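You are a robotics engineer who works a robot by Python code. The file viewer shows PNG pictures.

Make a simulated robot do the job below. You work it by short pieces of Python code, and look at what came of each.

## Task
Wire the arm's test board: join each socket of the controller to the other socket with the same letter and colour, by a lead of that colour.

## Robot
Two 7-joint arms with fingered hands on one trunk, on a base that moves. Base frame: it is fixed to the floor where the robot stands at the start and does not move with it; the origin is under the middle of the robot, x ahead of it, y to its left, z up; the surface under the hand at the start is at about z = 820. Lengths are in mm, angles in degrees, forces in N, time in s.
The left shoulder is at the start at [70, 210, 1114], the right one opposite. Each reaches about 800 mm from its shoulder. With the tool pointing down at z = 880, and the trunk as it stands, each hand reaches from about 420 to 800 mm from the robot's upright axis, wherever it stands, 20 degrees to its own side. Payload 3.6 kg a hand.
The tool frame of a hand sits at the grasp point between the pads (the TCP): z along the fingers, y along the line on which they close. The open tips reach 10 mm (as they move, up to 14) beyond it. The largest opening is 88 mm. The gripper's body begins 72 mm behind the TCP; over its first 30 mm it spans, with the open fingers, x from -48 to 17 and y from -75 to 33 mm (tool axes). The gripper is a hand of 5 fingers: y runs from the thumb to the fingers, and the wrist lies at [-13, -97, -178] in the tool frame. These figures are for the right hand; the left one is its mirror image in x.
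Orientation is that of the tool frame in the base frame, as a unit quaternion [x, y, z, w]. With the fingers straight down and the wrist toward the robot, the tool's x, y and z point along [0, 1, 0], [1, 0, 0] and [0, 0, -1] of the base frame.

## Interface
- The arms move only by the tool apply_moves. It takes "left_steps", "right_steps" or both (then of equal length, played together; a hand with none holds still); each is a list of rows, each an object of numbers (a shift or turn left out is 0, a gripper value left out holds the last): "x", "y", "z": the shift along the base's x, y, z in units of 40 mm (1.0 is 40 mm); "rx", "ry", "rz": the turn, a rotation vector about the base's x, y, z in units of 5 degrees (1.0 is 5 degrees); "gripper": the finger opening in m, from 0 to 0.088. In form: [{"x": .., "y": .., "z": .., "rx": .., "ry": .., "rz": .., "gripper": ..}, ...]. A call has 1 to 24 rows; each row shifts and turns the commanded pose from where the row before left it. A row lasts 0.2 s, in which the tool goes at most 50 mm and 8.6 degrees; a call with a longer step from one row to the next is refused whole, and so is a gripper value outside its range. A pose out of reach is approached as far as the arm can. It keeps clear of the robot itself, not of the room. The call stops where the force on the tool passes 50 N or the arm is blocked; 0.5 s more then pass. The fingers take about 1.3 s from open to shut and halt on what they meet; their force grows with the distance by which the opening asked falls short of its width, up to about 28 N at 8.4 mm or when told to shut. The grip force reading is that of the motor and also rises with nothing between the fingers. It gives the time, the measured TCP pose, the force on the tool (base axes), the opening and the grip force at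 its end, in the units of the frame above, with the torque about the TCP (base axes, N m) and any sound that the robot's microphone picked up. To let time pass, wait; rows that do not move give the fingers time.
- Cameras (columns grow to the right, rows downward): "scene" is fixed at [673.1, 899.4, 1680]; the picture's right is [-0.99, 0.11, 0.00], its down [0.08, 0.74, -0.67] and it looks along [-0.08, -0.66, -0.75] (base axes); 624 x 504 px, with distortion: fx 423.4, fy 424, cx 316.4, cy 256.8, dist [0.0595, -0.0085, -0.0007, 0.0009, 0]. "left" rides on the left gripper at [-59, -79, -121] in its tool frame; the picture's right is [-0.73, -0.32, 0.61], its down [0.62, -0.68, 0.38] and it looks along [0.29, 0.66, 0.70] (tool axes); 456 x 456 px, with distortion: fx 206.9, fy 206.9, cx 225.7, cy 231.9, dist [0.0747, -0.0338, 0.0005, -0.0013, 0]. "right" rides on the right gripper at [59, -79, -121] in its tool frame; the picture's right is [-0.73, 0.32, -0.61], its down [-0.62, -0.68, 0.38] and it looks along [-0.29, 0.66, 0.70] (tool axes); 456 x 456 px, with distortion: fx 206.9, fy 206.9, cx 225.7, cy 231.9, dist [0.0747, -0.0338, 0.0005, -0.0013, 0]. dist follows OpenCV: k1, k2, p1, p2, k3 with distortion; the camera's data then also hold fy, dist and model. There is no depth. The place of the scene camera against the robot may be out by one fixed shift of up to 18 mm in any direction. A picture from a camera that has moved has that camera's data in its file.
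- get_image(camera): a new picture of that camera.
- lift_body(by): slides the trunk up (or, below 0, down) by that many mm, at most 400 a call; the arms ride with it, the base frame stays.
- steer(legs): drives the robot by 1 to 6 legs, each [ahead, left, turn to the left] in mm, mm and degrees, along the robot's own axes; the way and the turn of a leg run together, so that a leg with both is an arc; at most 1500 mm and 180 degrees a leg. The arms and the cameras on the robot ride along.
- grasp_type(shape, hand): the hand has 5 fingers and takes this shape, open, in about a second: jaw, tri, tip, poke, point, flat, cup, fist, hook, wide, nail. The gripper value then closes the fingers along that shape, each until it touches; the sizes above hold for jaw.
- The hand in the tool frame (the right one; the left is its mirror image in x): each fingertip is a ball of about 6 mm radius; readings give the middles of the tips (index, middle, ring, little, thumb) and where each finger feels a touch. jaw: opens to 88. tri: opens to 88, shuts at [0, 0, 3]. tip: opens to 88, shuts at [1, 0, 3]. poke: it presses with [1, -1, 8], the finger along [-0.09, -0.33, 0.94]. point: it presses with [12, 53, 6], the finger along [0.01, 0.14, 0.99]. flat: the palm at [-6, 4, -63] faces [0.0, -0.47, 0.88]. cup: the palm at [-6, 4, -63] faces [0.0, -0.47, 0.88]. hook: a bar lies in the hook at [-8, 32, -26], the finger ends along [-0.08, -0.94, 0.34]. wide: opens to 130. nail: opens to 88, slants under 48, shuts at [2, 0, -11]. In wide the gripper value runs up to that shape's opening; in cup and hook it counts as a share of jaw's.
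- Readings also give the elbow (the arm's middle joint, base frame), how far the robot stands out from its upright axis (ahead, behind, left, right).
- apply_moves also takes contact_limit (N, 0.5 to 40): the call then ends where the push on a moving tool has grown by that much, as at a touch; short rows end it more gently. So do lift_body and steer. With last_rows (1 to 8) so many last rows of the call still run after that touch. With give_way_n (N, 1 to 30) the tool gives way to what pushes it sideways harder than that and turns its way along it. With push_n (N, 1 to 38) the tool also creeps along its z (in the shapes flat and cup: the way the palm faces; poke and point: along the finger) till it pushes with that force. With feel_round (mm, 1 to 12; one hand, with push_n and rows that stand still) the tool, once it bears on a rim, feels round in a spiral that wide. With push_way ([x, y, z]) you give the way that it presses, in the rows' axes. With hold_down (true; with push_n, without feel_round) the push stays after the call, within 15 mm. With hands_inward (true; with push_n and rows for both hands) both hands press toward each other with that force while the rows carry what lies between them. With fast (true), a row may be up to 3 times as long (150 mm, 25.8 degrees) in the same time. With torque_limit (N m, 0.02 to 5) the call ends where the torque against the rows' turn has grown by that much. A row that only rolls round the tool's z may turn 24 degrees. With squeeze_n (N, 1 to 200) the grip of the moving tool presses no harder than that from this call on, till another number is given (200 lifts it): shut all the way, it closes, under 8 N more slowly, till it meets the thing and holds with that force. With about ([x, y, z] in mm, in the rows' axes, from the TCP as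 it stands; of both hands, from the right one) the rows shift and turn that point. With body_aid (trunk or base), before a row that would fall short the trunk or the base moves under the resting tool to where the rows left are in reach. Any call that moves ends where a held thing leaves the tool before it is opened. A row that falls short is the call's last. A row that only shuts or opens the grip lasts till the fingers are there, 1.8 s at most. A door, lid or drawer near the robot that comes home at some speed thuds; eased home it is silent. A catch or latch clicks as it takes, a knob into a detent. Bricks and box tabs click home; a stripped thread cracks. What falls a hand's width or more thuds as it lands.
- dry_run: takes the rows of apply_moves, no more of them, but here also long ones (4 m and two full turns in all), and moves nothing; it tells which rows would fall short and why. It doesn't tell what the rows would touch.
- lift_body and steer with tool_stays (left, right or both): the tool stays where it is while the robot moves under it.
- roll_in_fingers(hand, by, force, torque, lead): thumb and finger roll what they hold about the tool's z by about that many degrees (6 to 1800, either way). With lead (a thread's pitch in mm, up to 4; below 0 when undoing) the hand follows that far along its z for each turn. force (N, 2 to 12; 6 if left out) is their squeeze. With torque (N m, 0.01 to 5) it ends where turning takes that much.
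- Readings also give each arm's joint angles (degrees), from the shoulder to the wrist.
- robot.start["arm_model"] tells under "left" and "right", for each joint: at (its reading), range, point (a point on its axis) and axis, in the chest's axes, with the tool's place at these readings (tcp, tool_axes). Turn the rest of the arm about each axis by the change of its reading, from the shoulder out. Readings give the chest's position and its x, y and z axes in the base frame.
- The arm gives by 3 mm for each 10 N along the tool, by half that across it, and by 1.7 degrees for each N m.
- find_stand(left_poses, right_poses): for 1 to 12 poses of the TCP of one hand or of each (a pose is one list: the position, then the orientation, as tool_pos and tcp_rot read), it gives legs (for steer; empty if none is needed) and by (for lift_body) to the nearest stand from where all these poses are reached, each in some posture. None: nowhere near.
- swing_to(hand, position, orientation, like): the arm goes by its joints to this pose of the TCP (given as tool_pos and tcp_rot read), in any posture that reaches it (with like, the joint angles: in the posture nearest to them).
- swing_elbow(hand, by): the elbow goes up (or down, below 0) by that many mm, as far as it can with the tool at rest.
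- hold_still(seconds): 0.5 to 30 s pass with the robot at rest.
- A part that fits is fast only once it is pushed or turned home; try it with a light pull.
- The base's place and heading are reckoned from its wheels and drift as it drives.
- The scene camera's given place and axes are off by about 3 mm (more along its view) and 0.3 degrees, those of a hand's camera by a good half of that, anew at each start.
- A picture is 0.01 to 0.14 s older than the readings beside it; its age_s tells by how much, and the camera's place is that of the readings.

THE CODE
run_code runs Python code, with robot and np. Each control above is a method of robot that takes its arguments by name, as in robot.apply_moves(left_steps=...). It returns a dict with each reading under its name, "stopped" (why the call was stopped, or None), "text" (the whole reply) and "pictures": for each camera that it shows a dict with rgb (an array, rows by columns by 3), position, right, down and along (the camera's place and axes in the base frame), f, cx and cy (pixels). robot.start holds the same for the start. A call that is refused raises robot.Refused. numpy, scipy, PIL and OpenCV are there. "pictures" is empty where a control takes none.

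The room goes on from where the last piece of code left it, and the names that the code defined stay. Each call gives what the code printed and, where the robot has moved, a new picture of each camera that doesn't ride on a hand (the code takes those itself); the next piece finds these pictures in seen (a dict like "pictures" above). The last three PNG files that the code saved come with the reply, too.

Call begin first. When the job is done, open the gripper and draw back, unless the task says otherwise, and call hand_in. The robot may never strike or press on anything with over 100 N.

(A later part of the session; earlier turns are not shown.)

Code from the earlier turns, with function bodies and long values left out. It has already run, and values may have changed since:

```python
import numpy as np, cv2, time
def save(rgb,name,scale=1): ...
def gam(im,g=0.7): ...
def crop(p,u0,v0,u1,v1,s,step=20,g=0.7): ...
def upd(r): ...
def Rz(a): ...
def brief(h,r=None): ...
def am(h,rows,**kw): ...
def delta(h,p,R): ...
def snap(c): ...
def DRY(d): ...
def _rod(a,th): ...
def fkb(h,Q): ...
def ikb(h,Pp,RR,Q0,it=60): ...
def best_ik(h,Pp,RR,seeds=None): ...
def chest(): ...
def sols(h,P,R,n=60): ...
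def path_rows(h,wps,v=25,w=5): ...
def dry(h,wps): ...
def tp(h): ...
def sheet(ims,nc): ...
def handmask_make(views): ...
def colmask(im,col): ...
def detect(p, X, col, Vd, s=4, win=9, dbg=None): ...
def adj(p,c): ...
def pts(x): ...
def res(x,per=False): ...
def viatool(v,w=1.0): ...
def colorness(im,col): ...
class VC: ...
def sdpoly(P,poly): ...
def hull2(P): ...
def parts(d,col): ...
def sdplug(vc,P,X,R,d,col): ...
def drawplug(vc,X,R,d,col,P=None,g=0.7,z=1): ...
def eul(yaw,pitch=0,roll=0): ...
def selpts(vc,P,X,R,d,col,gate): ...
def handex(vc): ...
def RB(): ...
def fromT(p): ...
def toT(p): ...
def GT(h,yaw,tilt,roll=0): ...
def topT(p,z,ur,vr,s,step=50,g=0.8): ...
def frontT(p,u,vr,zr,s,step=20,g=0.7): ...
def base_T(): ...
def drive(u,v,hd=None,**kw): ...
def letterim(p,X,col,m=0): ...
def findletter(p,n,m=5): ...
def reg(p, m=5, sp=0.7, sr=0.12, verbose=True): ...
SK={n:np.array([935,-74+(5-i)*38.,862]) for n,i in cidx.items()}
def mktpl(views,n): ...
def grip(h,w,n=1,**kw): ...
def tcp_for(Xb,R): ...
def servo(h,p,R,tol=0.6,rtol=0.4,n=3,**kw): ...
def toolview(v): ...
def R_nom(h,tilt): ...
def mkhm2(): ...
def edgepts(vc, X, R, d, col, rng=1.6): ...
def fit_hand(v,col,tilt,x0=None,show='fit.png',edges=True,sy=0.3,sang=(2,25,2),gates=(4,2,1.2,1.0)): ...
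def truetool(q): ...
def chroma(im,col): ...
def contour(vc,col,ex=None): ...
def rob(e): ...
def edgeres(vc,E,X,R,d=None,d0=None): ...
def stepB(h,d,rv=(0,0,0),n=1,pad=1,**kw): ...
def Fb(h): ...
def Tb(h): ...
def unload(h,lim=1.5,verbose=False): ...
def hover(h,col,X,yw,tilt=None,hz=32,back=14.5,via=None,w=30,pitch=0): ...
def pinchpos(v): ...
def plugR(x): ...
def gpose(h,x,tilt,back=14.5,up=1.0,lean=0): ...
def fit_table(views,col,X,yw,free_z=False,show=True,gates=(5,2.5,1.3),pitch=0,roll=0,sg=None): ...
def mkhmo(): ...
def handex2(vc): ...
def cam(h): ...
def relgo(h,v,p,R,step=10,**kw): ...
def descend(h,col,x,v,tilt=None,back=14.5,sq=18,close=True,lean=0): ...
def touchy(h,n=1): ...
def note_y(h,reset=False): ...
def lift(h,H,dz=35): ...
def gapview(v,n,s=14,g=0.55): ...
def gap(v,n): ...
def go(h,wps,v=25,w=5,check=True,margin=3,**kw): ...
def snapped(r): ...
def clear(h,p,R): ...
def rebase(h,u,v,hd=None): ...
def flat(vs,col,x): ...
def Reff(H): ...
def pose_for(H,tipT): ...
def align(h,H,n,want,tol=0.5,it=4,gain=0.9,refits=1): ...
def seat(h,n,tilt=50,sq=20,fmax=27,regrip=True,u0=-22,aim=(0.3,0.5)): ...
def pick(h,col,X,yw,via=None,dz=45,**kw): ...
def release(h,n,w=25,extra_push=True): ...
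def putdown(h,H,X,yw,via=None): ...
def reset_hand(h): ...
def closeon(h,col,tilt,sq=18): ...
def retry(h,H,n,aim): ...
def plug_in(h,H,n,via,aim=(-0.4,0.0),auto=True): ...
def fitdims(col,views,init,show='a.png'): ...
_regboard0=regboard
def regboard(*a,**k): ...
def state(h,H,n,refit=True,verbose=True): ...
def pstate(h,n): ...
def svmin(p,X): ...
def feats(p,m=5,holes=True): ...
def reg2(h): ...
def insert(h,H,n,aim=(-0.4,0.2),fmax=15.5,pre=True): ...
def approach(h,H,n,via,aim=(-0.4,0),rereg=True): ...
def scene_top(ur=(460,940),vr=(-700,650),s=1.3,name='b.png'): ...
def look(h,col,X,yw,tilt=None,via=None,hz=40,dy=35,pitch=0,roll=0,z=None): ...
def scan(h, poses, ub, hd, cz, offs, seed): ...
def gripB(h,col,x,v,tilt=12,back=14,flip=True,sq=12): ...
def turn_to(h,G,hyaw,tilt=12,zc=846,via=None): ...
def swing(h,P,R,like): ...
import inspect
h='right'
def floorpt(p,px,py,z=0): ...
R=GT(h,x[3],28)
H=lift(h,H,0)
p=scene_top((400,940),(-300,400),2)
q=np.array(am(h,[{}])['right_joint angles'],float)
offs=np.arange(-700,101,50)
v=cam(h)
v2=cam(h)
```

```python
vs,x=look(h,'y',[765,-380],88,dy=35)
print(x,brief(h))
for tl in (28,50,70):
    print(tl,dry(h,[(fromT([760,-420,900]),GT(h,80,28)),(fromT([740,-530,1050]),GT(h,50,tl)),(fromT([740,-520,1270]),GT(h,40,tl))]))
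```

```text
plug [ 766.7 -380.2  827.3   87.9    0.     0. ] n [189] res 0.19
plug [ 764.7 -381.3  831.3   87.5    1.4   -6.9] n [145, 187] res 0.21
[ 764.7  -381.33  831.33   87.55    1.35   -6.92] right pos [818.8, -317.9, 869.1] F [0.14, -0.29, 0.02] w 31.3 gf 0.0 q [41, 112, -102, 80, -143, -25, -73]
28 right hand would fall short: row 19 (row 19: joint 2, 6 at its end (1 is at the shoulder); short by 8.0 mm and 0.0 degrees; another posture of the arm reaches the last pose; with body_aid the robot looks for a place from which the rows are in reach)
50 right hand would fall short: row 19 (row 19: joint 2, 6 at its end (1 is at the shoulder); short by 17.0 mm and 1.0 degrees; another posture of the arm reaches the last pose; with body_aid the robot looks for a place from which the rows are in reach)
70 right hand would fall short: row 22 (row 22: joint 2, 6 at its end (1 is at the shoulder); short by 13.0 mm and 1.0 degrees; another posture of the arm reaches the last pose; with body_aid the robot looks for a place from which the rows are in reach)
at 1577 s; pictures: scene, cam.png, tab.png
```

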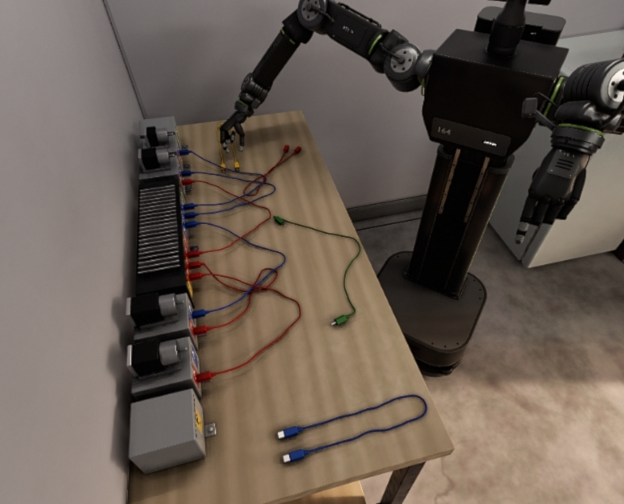

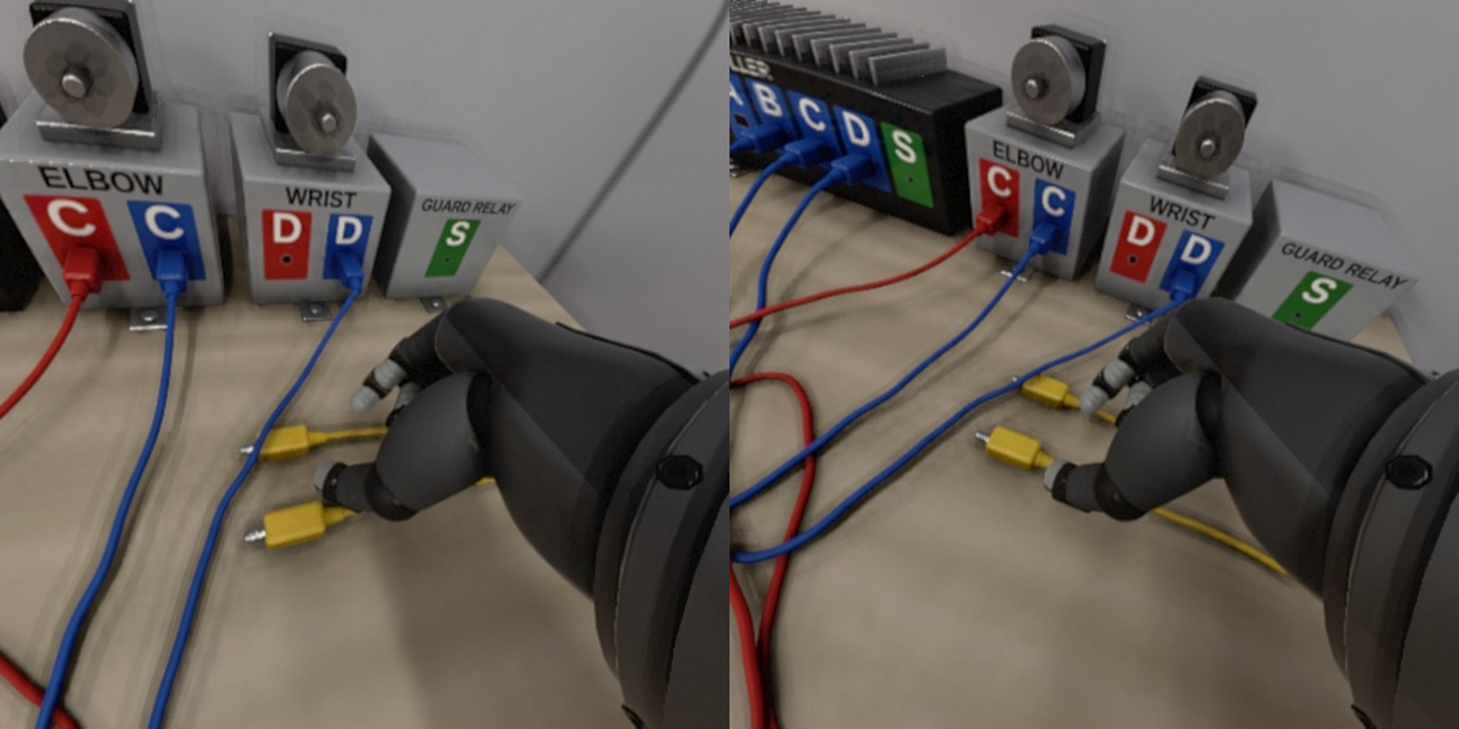

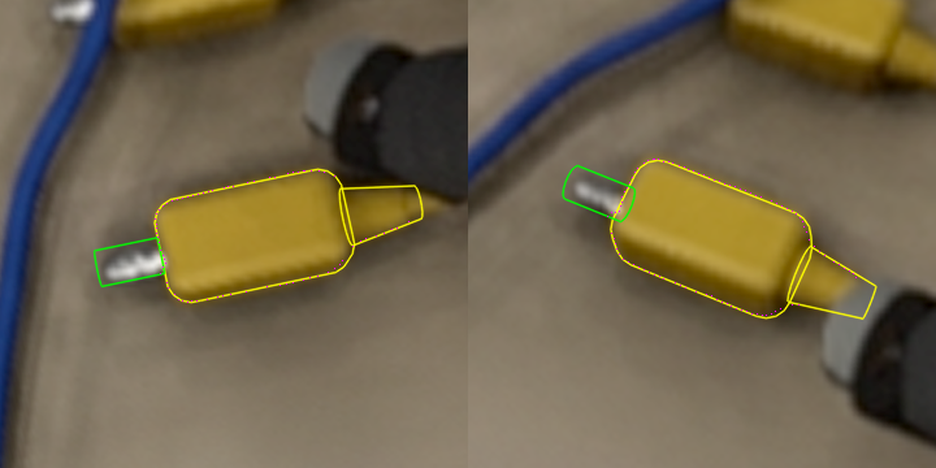

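```python
regboard(vs)
x=fit_table(vs[-1:],'y',[766.7,-380.2,827.5],87.9,gates=(4,1.5,1.2),show=False)
H=descend(h,'y',x,vs[1])
H=lift(h,H,45)
print(brief(h))
```

```text
board shift [ 0.16  0.18 -0.15] n [7, 9] rms 0.12 view corr [[-0.5, 0.1, 0.8], [0.0, 0.5, -0.3]]
plug [ 766.4 -380.2  827.5   88.1    0.     0. ] n [195] res 0.19
plug [ 766.3 -382.1  827.5   88.6    0.     0. ] n [105] res 0.16
down [ 766.7 -396.8  831.5] err [ 1.4 -0.3 -1.9] [ 0.3  0.1 -0.4] w 31.3
right pos [816.1, -288.1, 831.2] F [-0.08, -0.18, 0.23] w 9.5 gf 18.1 q [48, 107, -108, 81, -136, -20, -82] ['right_touch: [[1.3, 7.0, 2.9], -, -, -, [-0.3, -8.1, 1.9]]']
in hand [-16.3  -0.4   0.3   5.5   0.7   0.2] tip(tool) [22.36 -2.86 15.54] n 71 0 res 0.24
[ 767.2 -397.9  875.1] [0.5 0.5 0.1] gf 17.8 ['right_touch: [[0.6, 6.3, 2.9], -, -, -, [0.8, -8.7, 1.5]]']
in hand [-16.7  -0.8   0.2   1.3   0.4   0.3] tip(tool) [22.96 -1.39 15.66] n 64 0 res 0.33
right pos [816.9, -288.8, 875.1] F [0.4, 0.6, 0.1] w 9.2 gf 17.8 q [38, 112, -97, 85, -143, -21, -74]
at 1593 s; pictures: scene, pre.png, fit.png
```

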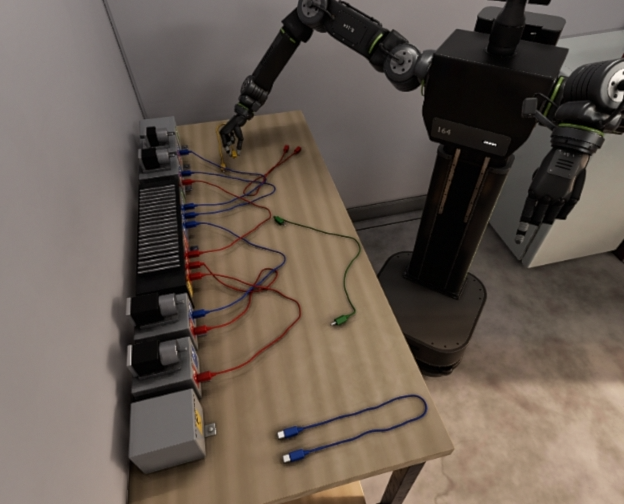

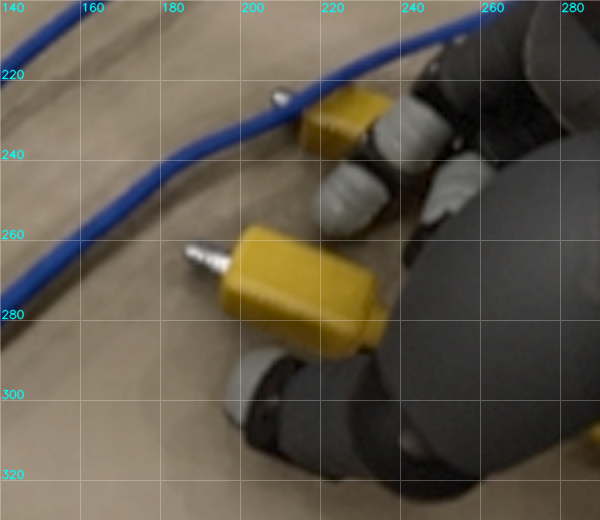

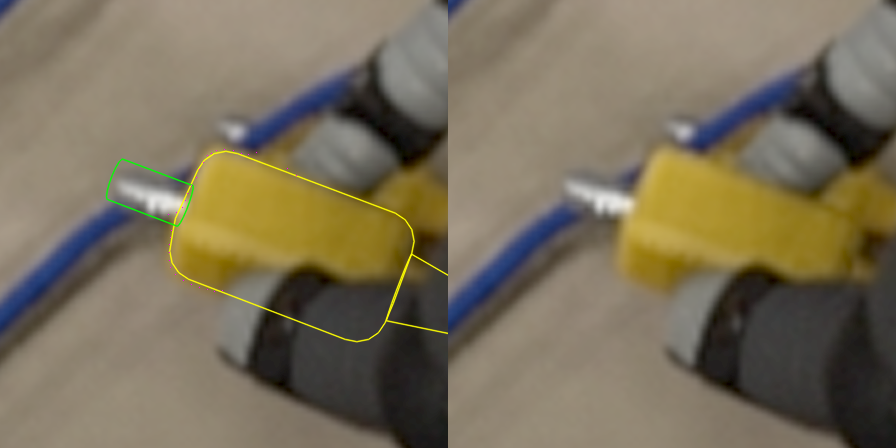

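```python
r=go(h,[(fromT([760,-430,920]),GT(h,80,28)),(fromT([760,-520,1020]),GT(h,55,45))],v=18,w=4,contact_limit=3); print(r['stopped'],tp(h))
r=upd(robot.lift_body(by=215,contact_limit=3)) or None
r=am(h,[{}]); print(tp(h),brief(h),r['chest position'],toT(np.array(r['right_elbow'])).round())
s1=snap('scene')
for tl,yw,u in ((45,40,790),(60,40,800),(60,30,810),(70,45,810)):
    print(tl,yw,u,dry(h,[(fromT([u,-520,1480]),GT(h,yw,tl))]))
save(crop(s1,150,0,370,220,4),'a.png')
```

```text
['right_touch: [[0.7, 7.0, 2.9], -, -, -, [0.9, -8.0, 2.1]]']
None [ 760.1 -517.8 1018.8]
[ 760.9 -518.5 1233. ] right pos [827.3, -409.1, 1233.0] F [0.21, -0.14, -0.69] w 9.3 gf 17.8 q [39, 133, -99, 89, -127, -22, -55] [118.5, -105.9, 1383.6] [ 387. -476. 1524.]
45 40 790 every row is in reach
60 40 800 every row is in reach
60 30 810 every row is in reach
70 45 810 every row is in reach
at 1619 s; pictures: scene, a.png
```

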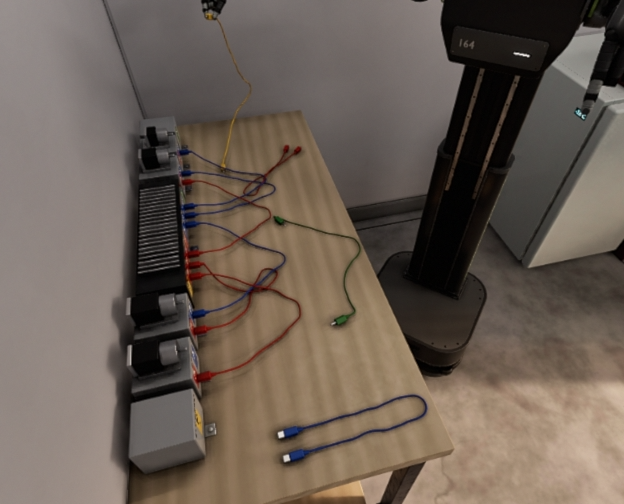

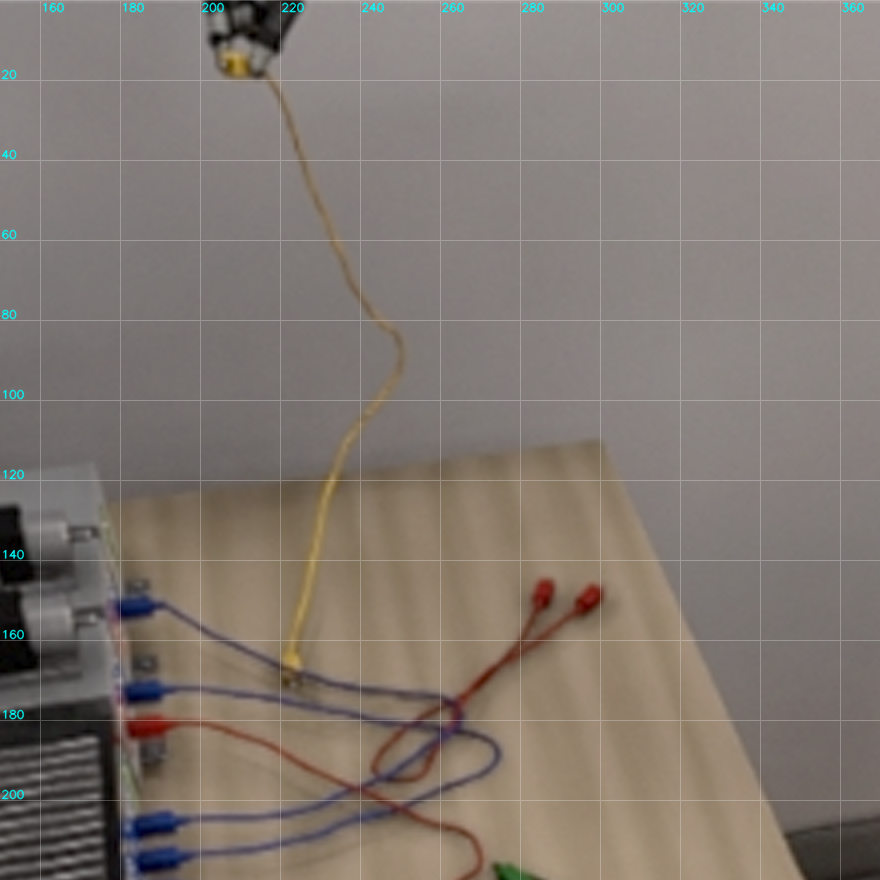

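```python
ims=[]
for P,yw,tl in (([775,-530,1320],48,50),([785,-520,1390],42,55),([790,-515,1450],40,60)):
    r=go(h,[(fromT(P),GT(h,yw,tl))],v=8,w=3,contact_limit=2); am(h,[{},{}]); print(r['stopped'],tp(h),Fb(h))
    ims.append(crop(snap('scene'),160,0,300,200,4))
    if r['stopped']: break
save(np.hstack(ims),'a.png')
```

```text
['right_touch: [[0.2, 7.2, 2.7], -, -, -, [1.2, -7.9, 2.4]]']
None [ 773.9 -529.7 1320.2] [-0.2 -0.4 -0.3]
['right_touch: [[1.2, 7.3, 3.6], -, -, -, [0.9, -8.1, 2.1]]']
None [ 785.4 -520.5 1390.1] [-0.2  0.  -0.2]
['right_touch: [[1.9, 7.4, 3.6], -, -, -, [1.0, -7.4, 2.4]]']
None [ 791.8 -515.7 1451.7] [-0.3  0.  -0.1]
at 1636 s; pictures: scene, a.png
```

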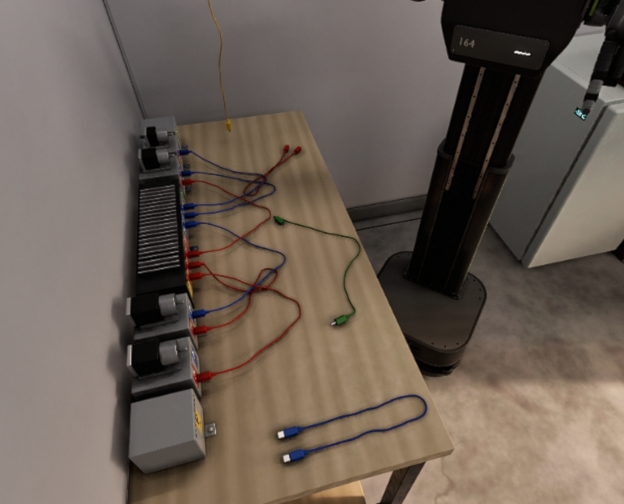

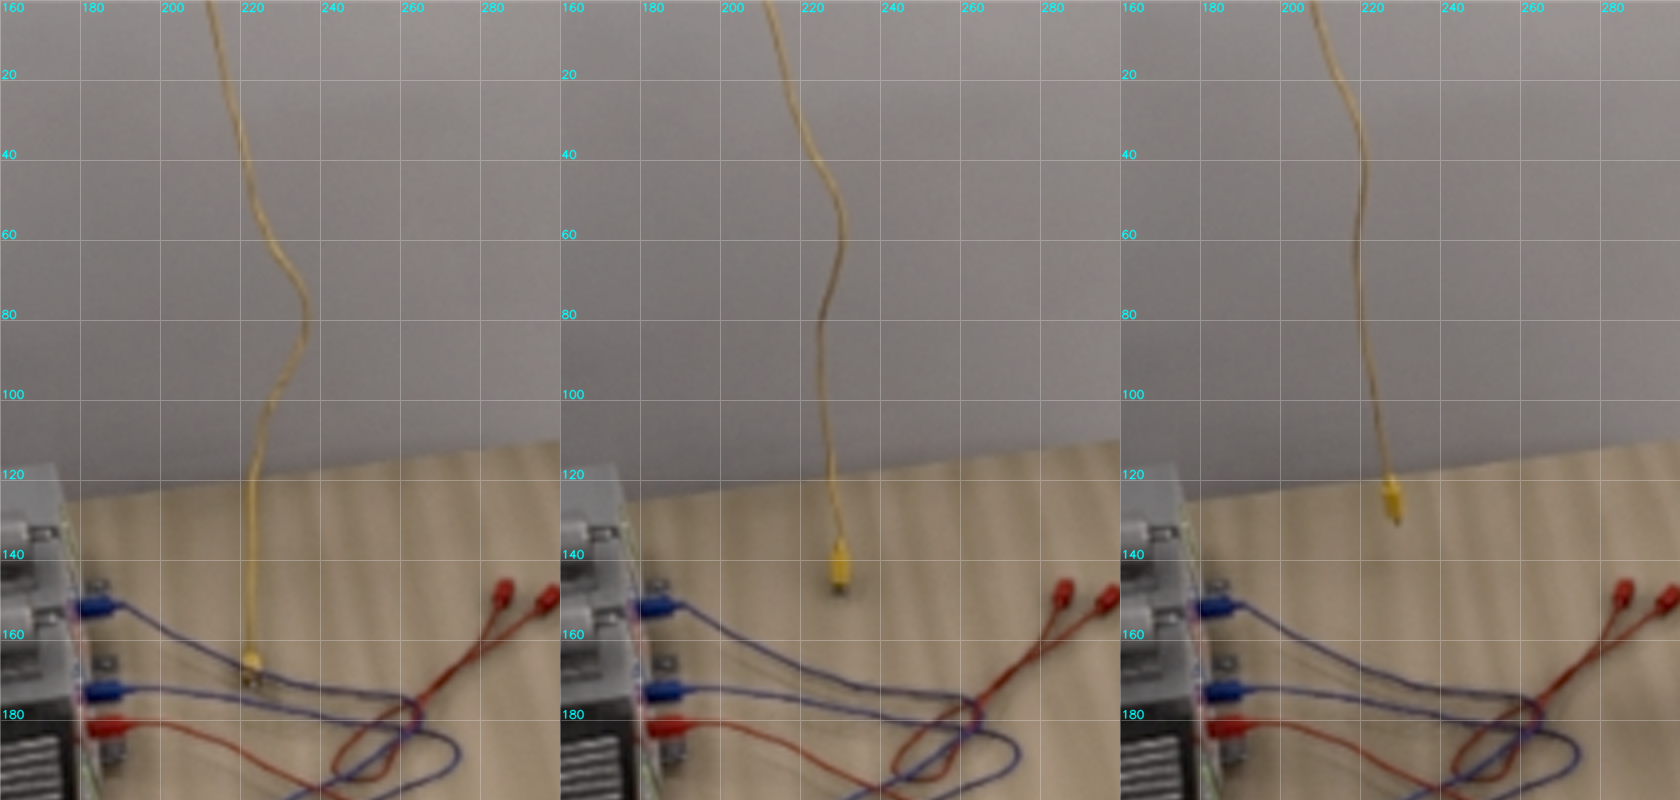

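```python
r=drive(-36,473,45,contact_limit=3); print(tp(h),brief(h))
upd(robot.hold_still(seconds=3))
s1=snap('scene'); s2=snap('scene'); v=cam(h)
save(np.hstack([crop(s1,200,100,420,320,3),cv2.resize(gam(v['rgb'],0.8),(660,660))]),'a.png')
```

```text
base [-34.6 489.4  45.2] None ['right_touch: [[1.5, 7.5, 3.7], -, -, -, [-0.3, -8.1, 1.6]]']
[ 659.7   91.5 1449.6] right pos [642.8, 181.1, 1449.6] F [0.0, 0.2, -0.3] w 9.0 gf 18.4 q [-26, 147, -104, 88, -72, -66, -32]
at 1654 s; pictures: scene, a.png
```

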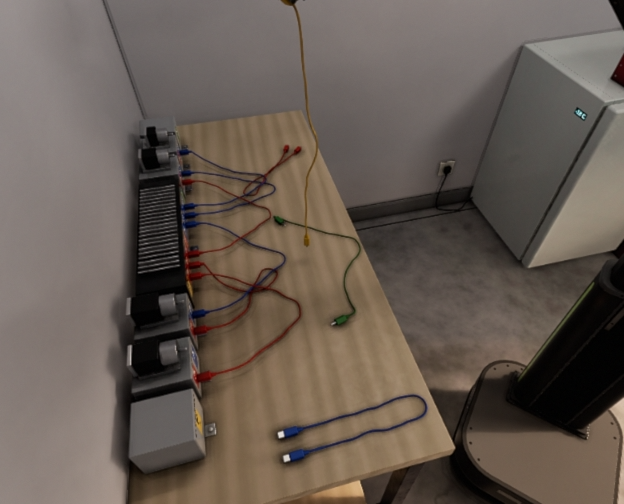

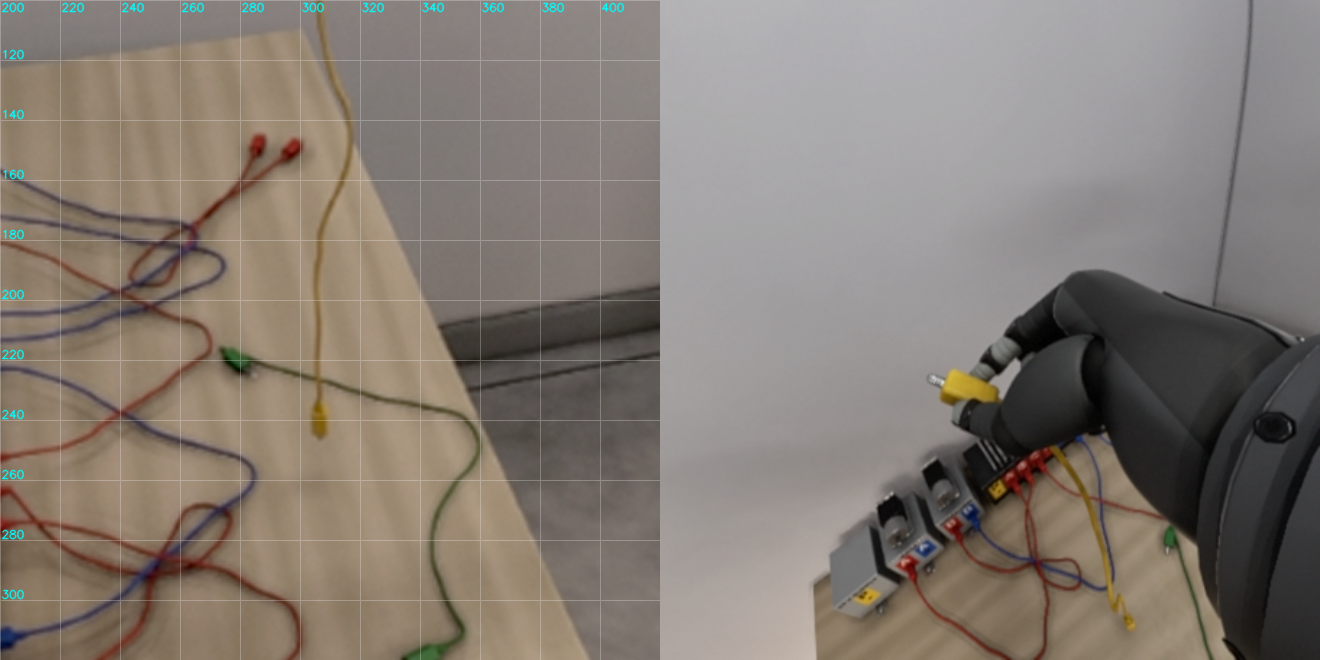

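```python
def baseT():
    r=am(h,[{}]); b=r['robot x, y, heading']; return toT(np.array([b[0],b[1],0]))[:2]
ims=[]
upd(robot.lift_body(by=-60,contact_limit=3)); ims.append(crop(snap('scene'),250,190,380,340,3.2))
b=baseT(); r=drive(b[0],b[1]+110,45,contact_limit=3)
upd(robot.lift_body(by=-60,contact_limit=3)); ims.append(crop(snap('scene'),250,190,380,340,3.2))
b=baseT(); r=drive(b[0]+20,b[1]+110,45,contact_limit=3)
upd(robot.lift_body(by=-90,contact_limit=3)); ims.append(crop(snap('scene'),250,190,380,340,3.2))
print(tp(h),brief(h),am(h,[{}])['chest position'])
save(np.hstack(ims),'a.png')
```

```text
base [-33.2 600.9  45. ] None ['right_touch: [[0.7, 6.6, 3.1], -, -, -, [0.8, -7.6, 2.0]]']
base [-18.4 716.7  45.4] None ['right_touch: [[1.6, 7.3, 2.3], -, -, -, [1.8, -8.4, 2.1]]']
[ 676.8  316.9 1242.2] right pos [628.6, 406.7, 1242.2] F [0.2, -1.2, 0.1] w 9.0 gf 18.1 q [-26, 146, -104, 88, -71, -66, -32] [-110.1, 703.5, 1181.6]
at 1679 s; pictures: scene, a.png
```

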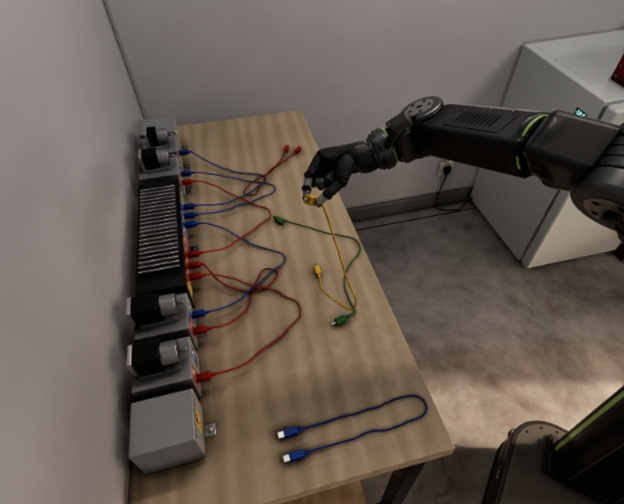

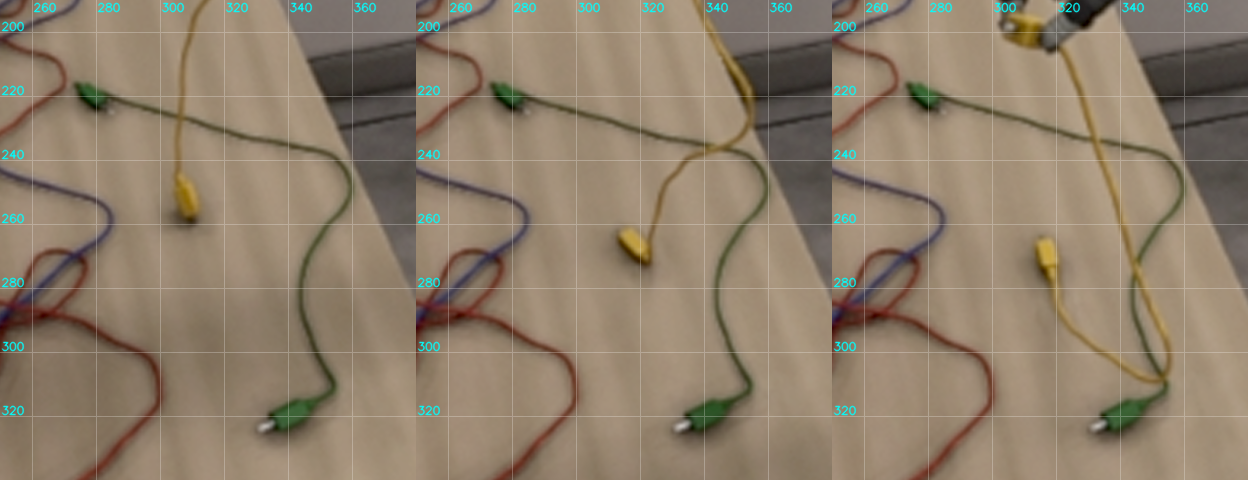

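```python
r=go(h,[(fromT([715,340,1130]),GT(h,30,40))],v=14,w=4,contact_limit=3); print(r['stopped'],brief(h))
r=drive(60,800,45,contact_limit=3); print(tp(h))
r=go(h,[(fromT([740,380,990]),GT(h,25,28))],v=14,w=4,contact_limit=3); print(r['stopped'],brief(h))
r=drive(140,860,45,contact_limit=3); print(tp(h))
r=go(h,[(fromT([815,432,905]),GT(h,25,28))],v=14,w=4,contact_limit=3); print(r['stopped'],brief(h))
am(h,[{}]); v=cam(h); regboard([v],m=22); regboard([v]); H=lift(h,H,0)
p,R=pose_for(H,SK['uyP']+[10,0,0]); print(dry(h,[(p,R)]))
p=scene_top((460,940),(-200,620),1.7)
```

```text
Traceback (most recent call last):
  File "code137", line 1, in <module>
    r=go(h,[(fromT([715,340,1130]),GT(h,30,40))],v=14,w=4,contact_limit=3); print(r['stopped'],brief(h))
  File "code55", line 23, in go
    return _go0(h,wps,v,w,check,**kw)
  File "code13", line 21, in go
    if 'every row is in reach' not in t: raise RuntimeError(t)
                                         ^^^^^^^^^^^^^^^^^^^^^
RuntimeError: right hand would fall short: row 5 (row 5: joint 1, 2 at its end (1 is at the shoulder); short by 10.0 mm and 2.0 degrees; another posture of the arm reaches the last pose; with body_aid the robot looks for a place from which the rows are in reach)
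at 1681 s; pictures: scene
```

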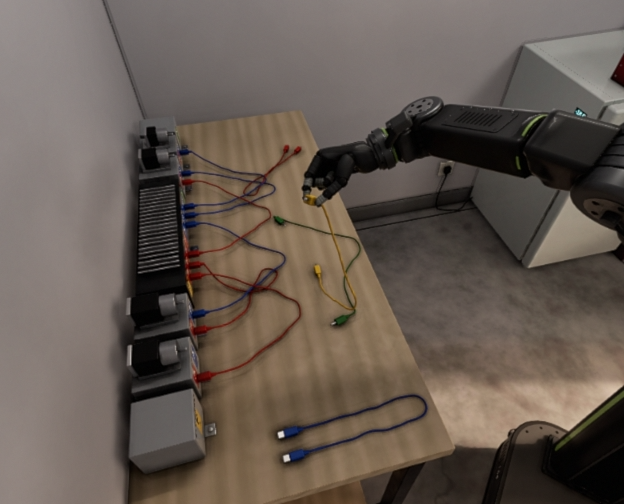

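```python
for P,yw,tl in (([690,310,1110],40,50),([700,300,1100],40,40),([690,290,1080],40,45),([680,300,1100],45,55),([700,280,1050],30,35)):
    print(P,yw,tl,dry(h,[(fromT(P),GT(h,yw,tl))])[:90])
```

```text
[690, 310, 1110] 40 50 every row is in reach
[700, 300, 1100] 40 40 every row is in reach
[690, 290, 1080] 40 45 every row is in reach
[680, 300, 1100] 45 55 every row is in reach
[700, 280, 1050] 30 35 every row is in reach
at 1684 s; pictures: scene
```

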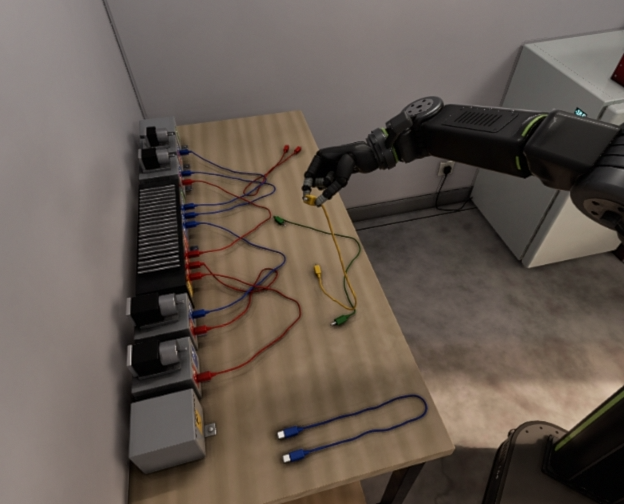

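```python
r=go(h,[(fromT([700,300,1100]),GT(h,40,40))],v=14,w=4,contact_limit=3); print(r['stopped'],brief(h))
r=drive(50,790,45,contact_limit=3); print(tp(h))
r=go(h,[(fromT([755,360,990]),GT(h,30,28))],v=14,w=4,contact_limit=3); print(r['stopped'],brief(h))
r=drive(120,870,45,contact_limit=3); print(tp(h))
r=go(h,[(fromT([820,432,905]),GT(h,25,28))],v=14,w=4,contact_limit=3); print(r['stopped'],brief(h))
am(h,[{}]); v=cam(h); regboard([v],m=22); regboard([v]); H=lift(h,H,0)
p,R=pose_for(H,SK['uyP']+[10,0,0]); print(dry(h,[(p,R)]))
p=scene_top((460,940),(-200,620),1.7)
```

```text
['right_touch: [[1.2, 7.6, 3.2], -, -, -, [1.0, -9.3, 2.6]]']
None right pos [653.6, 392.5, 1097.6] F [0.6, -0.8, 0.0] w 9.0 gf 17.8 q [-39, 137, -92, 84, -72, -54, -42]
base [ 51.2 787.9  45.3] None ['right_touch: [[0.7, 7.4, 3.3], -, -, -, [0.7, -8.1, 1.7]]']
[ 771.6  377.5 1098.6]
['right_touch: [[1.3, 7.1, 2.9], -, -, -, [1.0, -8.8, 3.0]]']
None right pos [700.8, 461.0, 990.2] F [-0.3, 0.4, 0.7] w 9.6 gf 18.2 q [-46, 133, -79, 87, -66, -34, -52]
base [123.3 871.5  45.4] None ['right_touch: [[0.6, 6.8, 3.2], -, -, -, [1.1, -8.1, 1.5]]']
[826.  442.9 991.3]
['right_touch: [[1.0, 7.4, 2.8], -, -, -, [0.6, -8.3, 2.2]]']
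None right pos [752.5, 539.9, 904.6] F [0.2, -1.5, -0.1] w 9.7 gf 17.7 q [-49, 123, -68, 84, -48, -25, -71]
board shift [ 1.1  19.3   0.29] n [7] rms 0.05 view corr [[-0.0, 0.1, 0.2]]
board shift [0.   0.05 0.01] n [7] rms 0.05 view corr [[-0.0, 0.1, 0.2]]
[816.2 412.2 904.6] [-0.2 -0.4 -0.3] gf 18.1 ['right_touch: [[1.3, 7.4, 3.3], -, -, -, [1.1, -9.3, 1.3]]']
in hand [-16.6  -0.9   0.3   0.3  -3.6   0.3] tip(tool) [23.6  -1.02 14.04] n 79 0 res 0.28
right hand would fall short: row 5 (row 5: joint 1 at its end (1 is at the shoulder); short by 5.0 mm and 1.0 degrees; another posture of the arm reaches the last pose; with body_aid the robot looks for a place from which the rows are in reach)
at 1711 s; pictures: scene, fit.png, b.png
```

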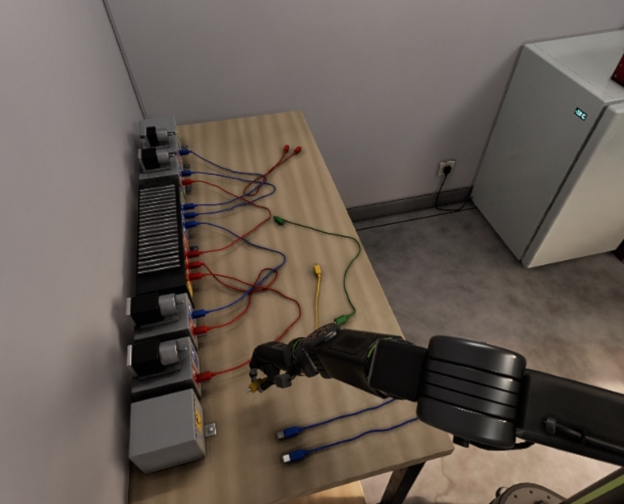

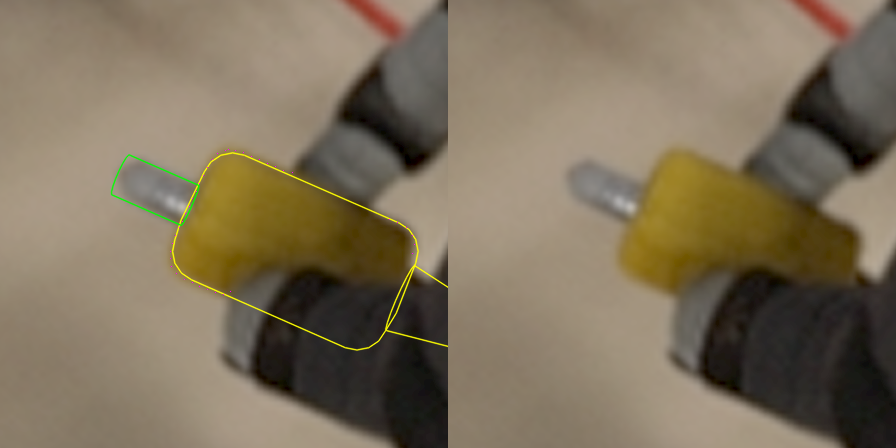

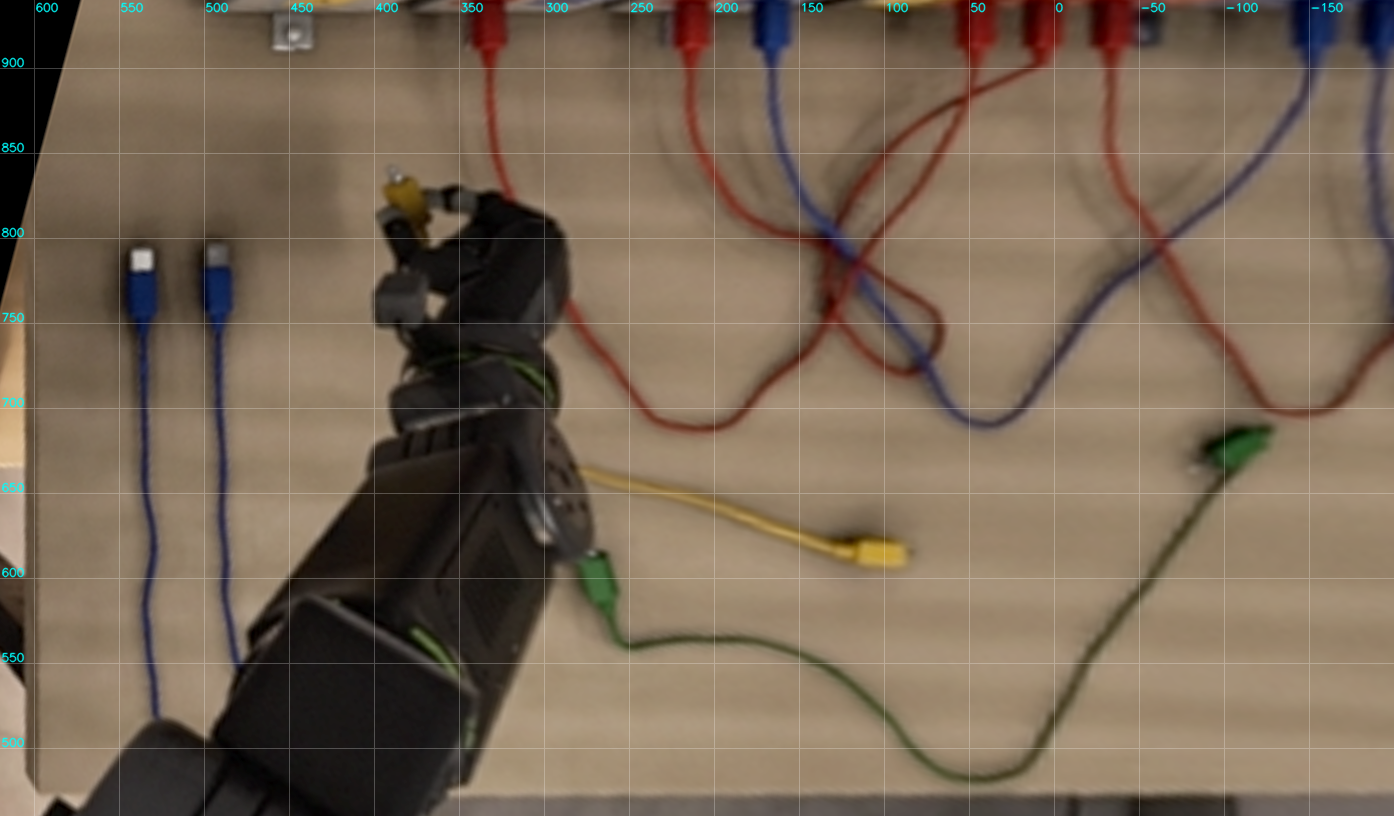

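```python
r=drive(160,925,45,tool_stays='right'); print(tp(h),brief(h))
am(h,[{}]); v=cam(h); regboard([v]); 
p,R=pose_for(H,SK['uyP']+[12,0,0]); p1,R1=pose_for(H,SK['uyP']-[60,8,-8]); p2,R2=pose_for(H,SK['uyP']-[30,0,0])
print(dry(h,[(p1,Rz(25)@R1),(p2,R2),(p,R)]))
```

```text
base [163.4 925.9  45.2] None ['right_touch: [[1.3, 7.2, 2.9], -, -, -, [0.7, -7.5, 1.8]]']
[818.7 414.8 904. ] right pos [754.5, 542.8, 904.0] F [1.4, -0.2, -0.1] w 9.1 gf 18.3 q [-43, 115, -78, 77, -58, -31, -64]
board shift [1.81 2.71 0.06] n [7] rms 0.07 view corr [[-0.1, 0.4, 0.4]]
every row is in reach
at 1717 s; pictures: scene
```

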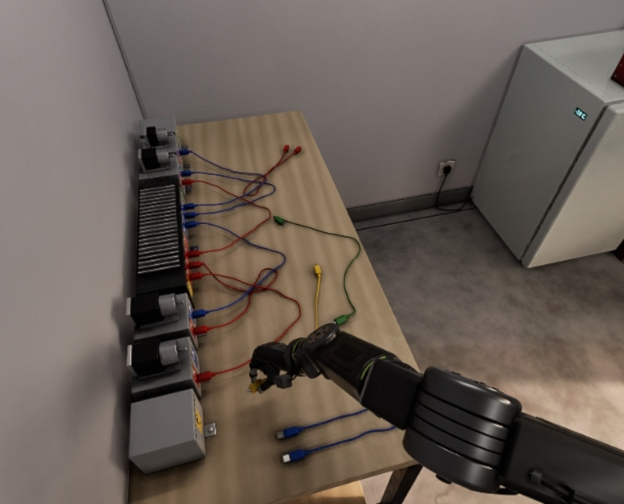

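```python
ok,H=plug_in(h,H,'uyP',[])
print(ok,brief(h))
```

```text
['right_touch: [[1.0, 7.4, 2.8], -, -, -, [-0.9, -8.0, 2.4]]']
['right_touch: [[1.3, 6.8, 2.7], -, -, -, [1.0, -8.0, 2.1]]']
right pos [810.1, 581.9, 862.9] F [-0.34, -0.31, -0.27] w 9.3 gf 18.1 q [-65, 118, -49, 64, -36, 4, -63]
board shift [ 0.08 -0.21  0.  ] n [7, 4] rms 0.10 view corr [[-0.1, 0.0, 0.8], [0.0, 0.7, 0.1]]
in hand [-16.1  -1.1   0.5   0.9  -3.1   0.7] tip(tool) [22.97 -1.49 14.22] n 77 0 res 0.27
tip-socket [-31.1    1.68  -2.57] ypr [ 1.  -0.5  0.5] F [-0.4 -0.3 -0.3]
tip-socket [-15.22  -0.79   0.01] ypr [ 0.9 -0.9  0.4] F [-0.1  0.2 -0.1]
tip-socket [-11.57  -0.99   0.82] ypr [ 1.  -0.9  0.4] F [0.2 0.1 0.1]
in hand [-16.1  -0.8   0.7   0.9  -3.6   0.7] tip(tool) [22.98 -1.21 14.21] n 74 0 res 0.34
tip-socket [-6.57  1.13 -1.07] ypr [ 0.9 -1.3  0.5] F [ 0.1  0.2 -0.4]
tip-socket [-3.18 -2.62 -0.07] ypr [ 0.9 -1.3  0.5] F [-0.9  0.7 -1.1]
tip-socket [-4.92 -0.77 -0.15] ypr [ 0.9 -1.4  0.5] F [ 0.1 -0.3 -0.2]
  tip [-2.7  1.1  0.1] F [ 0.3 -0.  -0. ] x (1.0, 2.6)  
  tip [-3.   0.  -0.5] F [ 0.4 -0.  -0.1] x (1.3, 0.9)  
  tip [-1.8 -2.2 -0.6] F [ 0.8  0.  -0.1] x (0.8, 1.1)  
  tip [0.6 0.1 0. ] F [ 0.1 -0.1 -0.2] x (1.2, 1.4)  
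  tip [ 2.  -0.6 -0.8] F [-1.3 -0.4 -0.2] x (1.2, 1.3)  
  tip [ 2.2 -0.7 -0.5] F [-2.9 -1.3 -0.7] x (1.4, 1.3)  
  tip [ 2.9  0.  -0.2] F [-4.1 -1.3 -0.7] x (1.3, 0.4)  
  tip [ 4.1 -0.4  1. ] F [-5.6 -1.6 -0.1] x (1.1, 0.1)  
  tip [ 5.7 -0.6  0.7] F [-6.9 -1.3 -0.6] x (0.7, -0.3)  
  tip [ 6.8 -1.5  1.6] F [-9.1 -1.7 -0.1] x (1.0, -0.8)  
  tip [ 8.  -1.6  1.4] F [-11.7  -1.7  -0.5] x (0.6, -0.8)  
  tip [11.2  0.5  0.7] F [-10.4  -1.5  -0.1] x (0.4, 0.8) SNAP 

final push [-15.7  -0.7   0.3]
no features
released; gap 0.7 []
True right pos [832.3, 587.6, 888.0] F [-0.2, 0.51, -0.3] w 30.1 gf 0.1 q [-42, 110, -48, 59, -74, 19, -46]
at 1756 s; pictures: scene, fit.png, ins.png, rel.png
```

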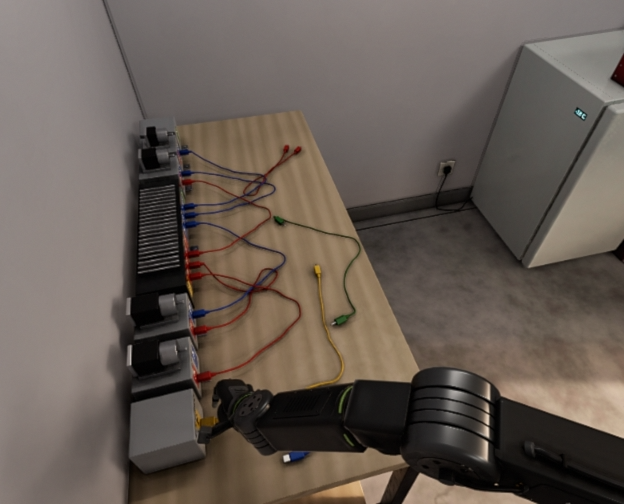

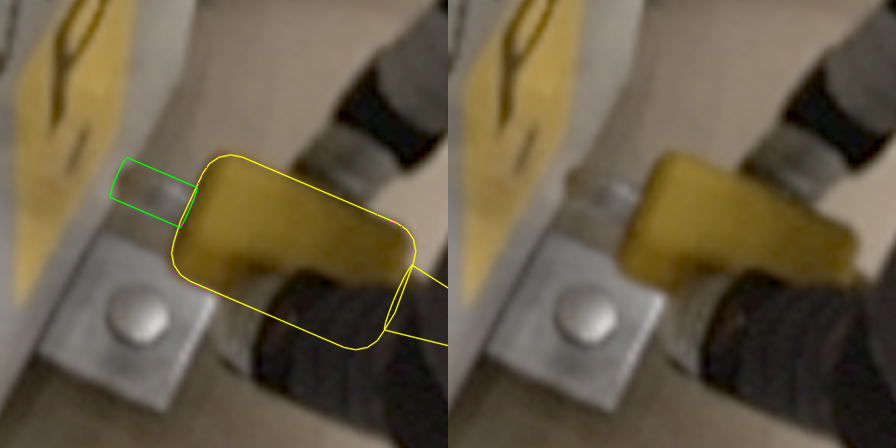

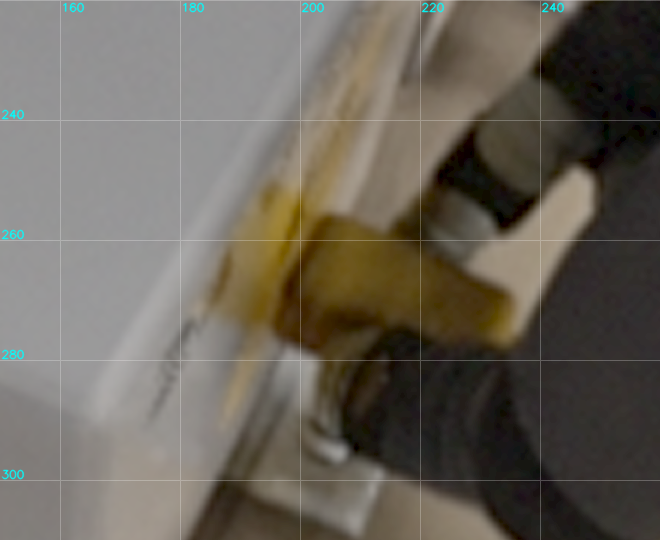

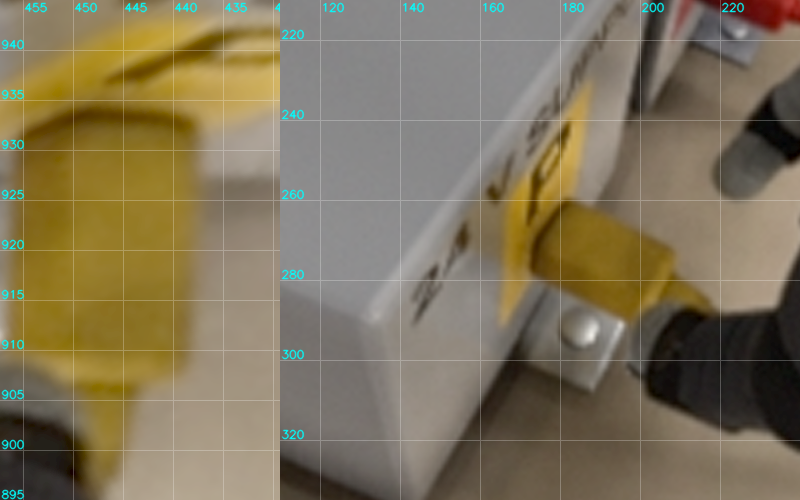

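```python
go(h,[(fromT([840,430,925]),GT(h,0,28)),(fromT([700,370,960]),GT(h,-45,28))]); print(brief(h))
r=drive(158,620,45); print(tp(h))
go(h,[(fromT([720,80,950]),GT(h,0,28))]); am(h,[{}]); v=cam(h); regboard([v],m=20); print(brief(h))
p=scene_top((460,940),(-200,620),1.7)
vs,x=look(h,'y',[615,92],-92,dy=-35,via=[(fromT([650,100,910]),GT(h,-45,28))])
print(x,brief(h))
```

```text
right pos [646.0, 484.1, 961.2] F [-0.2, 0.2, 0.1] w 30.6 gf 0.0 q [-26, 126, -83, 87, -52, 26, -26]
base [157.8 623.6  44.9] None []
[694.   63.8 960.5]
board shift [ 2.08 -4.37  0.02] n [4] rms 0.09 view corr [[-0.0, 0.0, 0.0]]
right pos [708.7, 203.2, 949.5] F [0.2, 0.07, -0.22] w 30.6 gf 0.1 q [-49, 124, -86, 96, -47, -29, -52]
plug [616.4  94.2 827.3 -94.2   0.    0. ] n [174] res 0.23
plug [617.   94.5 828.5 -94.7   2.   -5.1] n [155, 168] res 0.29
[617.    94.48 828.52 -94.71   1.97  -5.06] right pos [597.3, 241.4, 869.0] F [-0.6, 0.54, 0.13] w 30.6 gf 0.0 q [-47, 117, -62, 81, -25, 52, -5]
at 1776 s; pictures: scene, b.png, cam.png, tab.png
```

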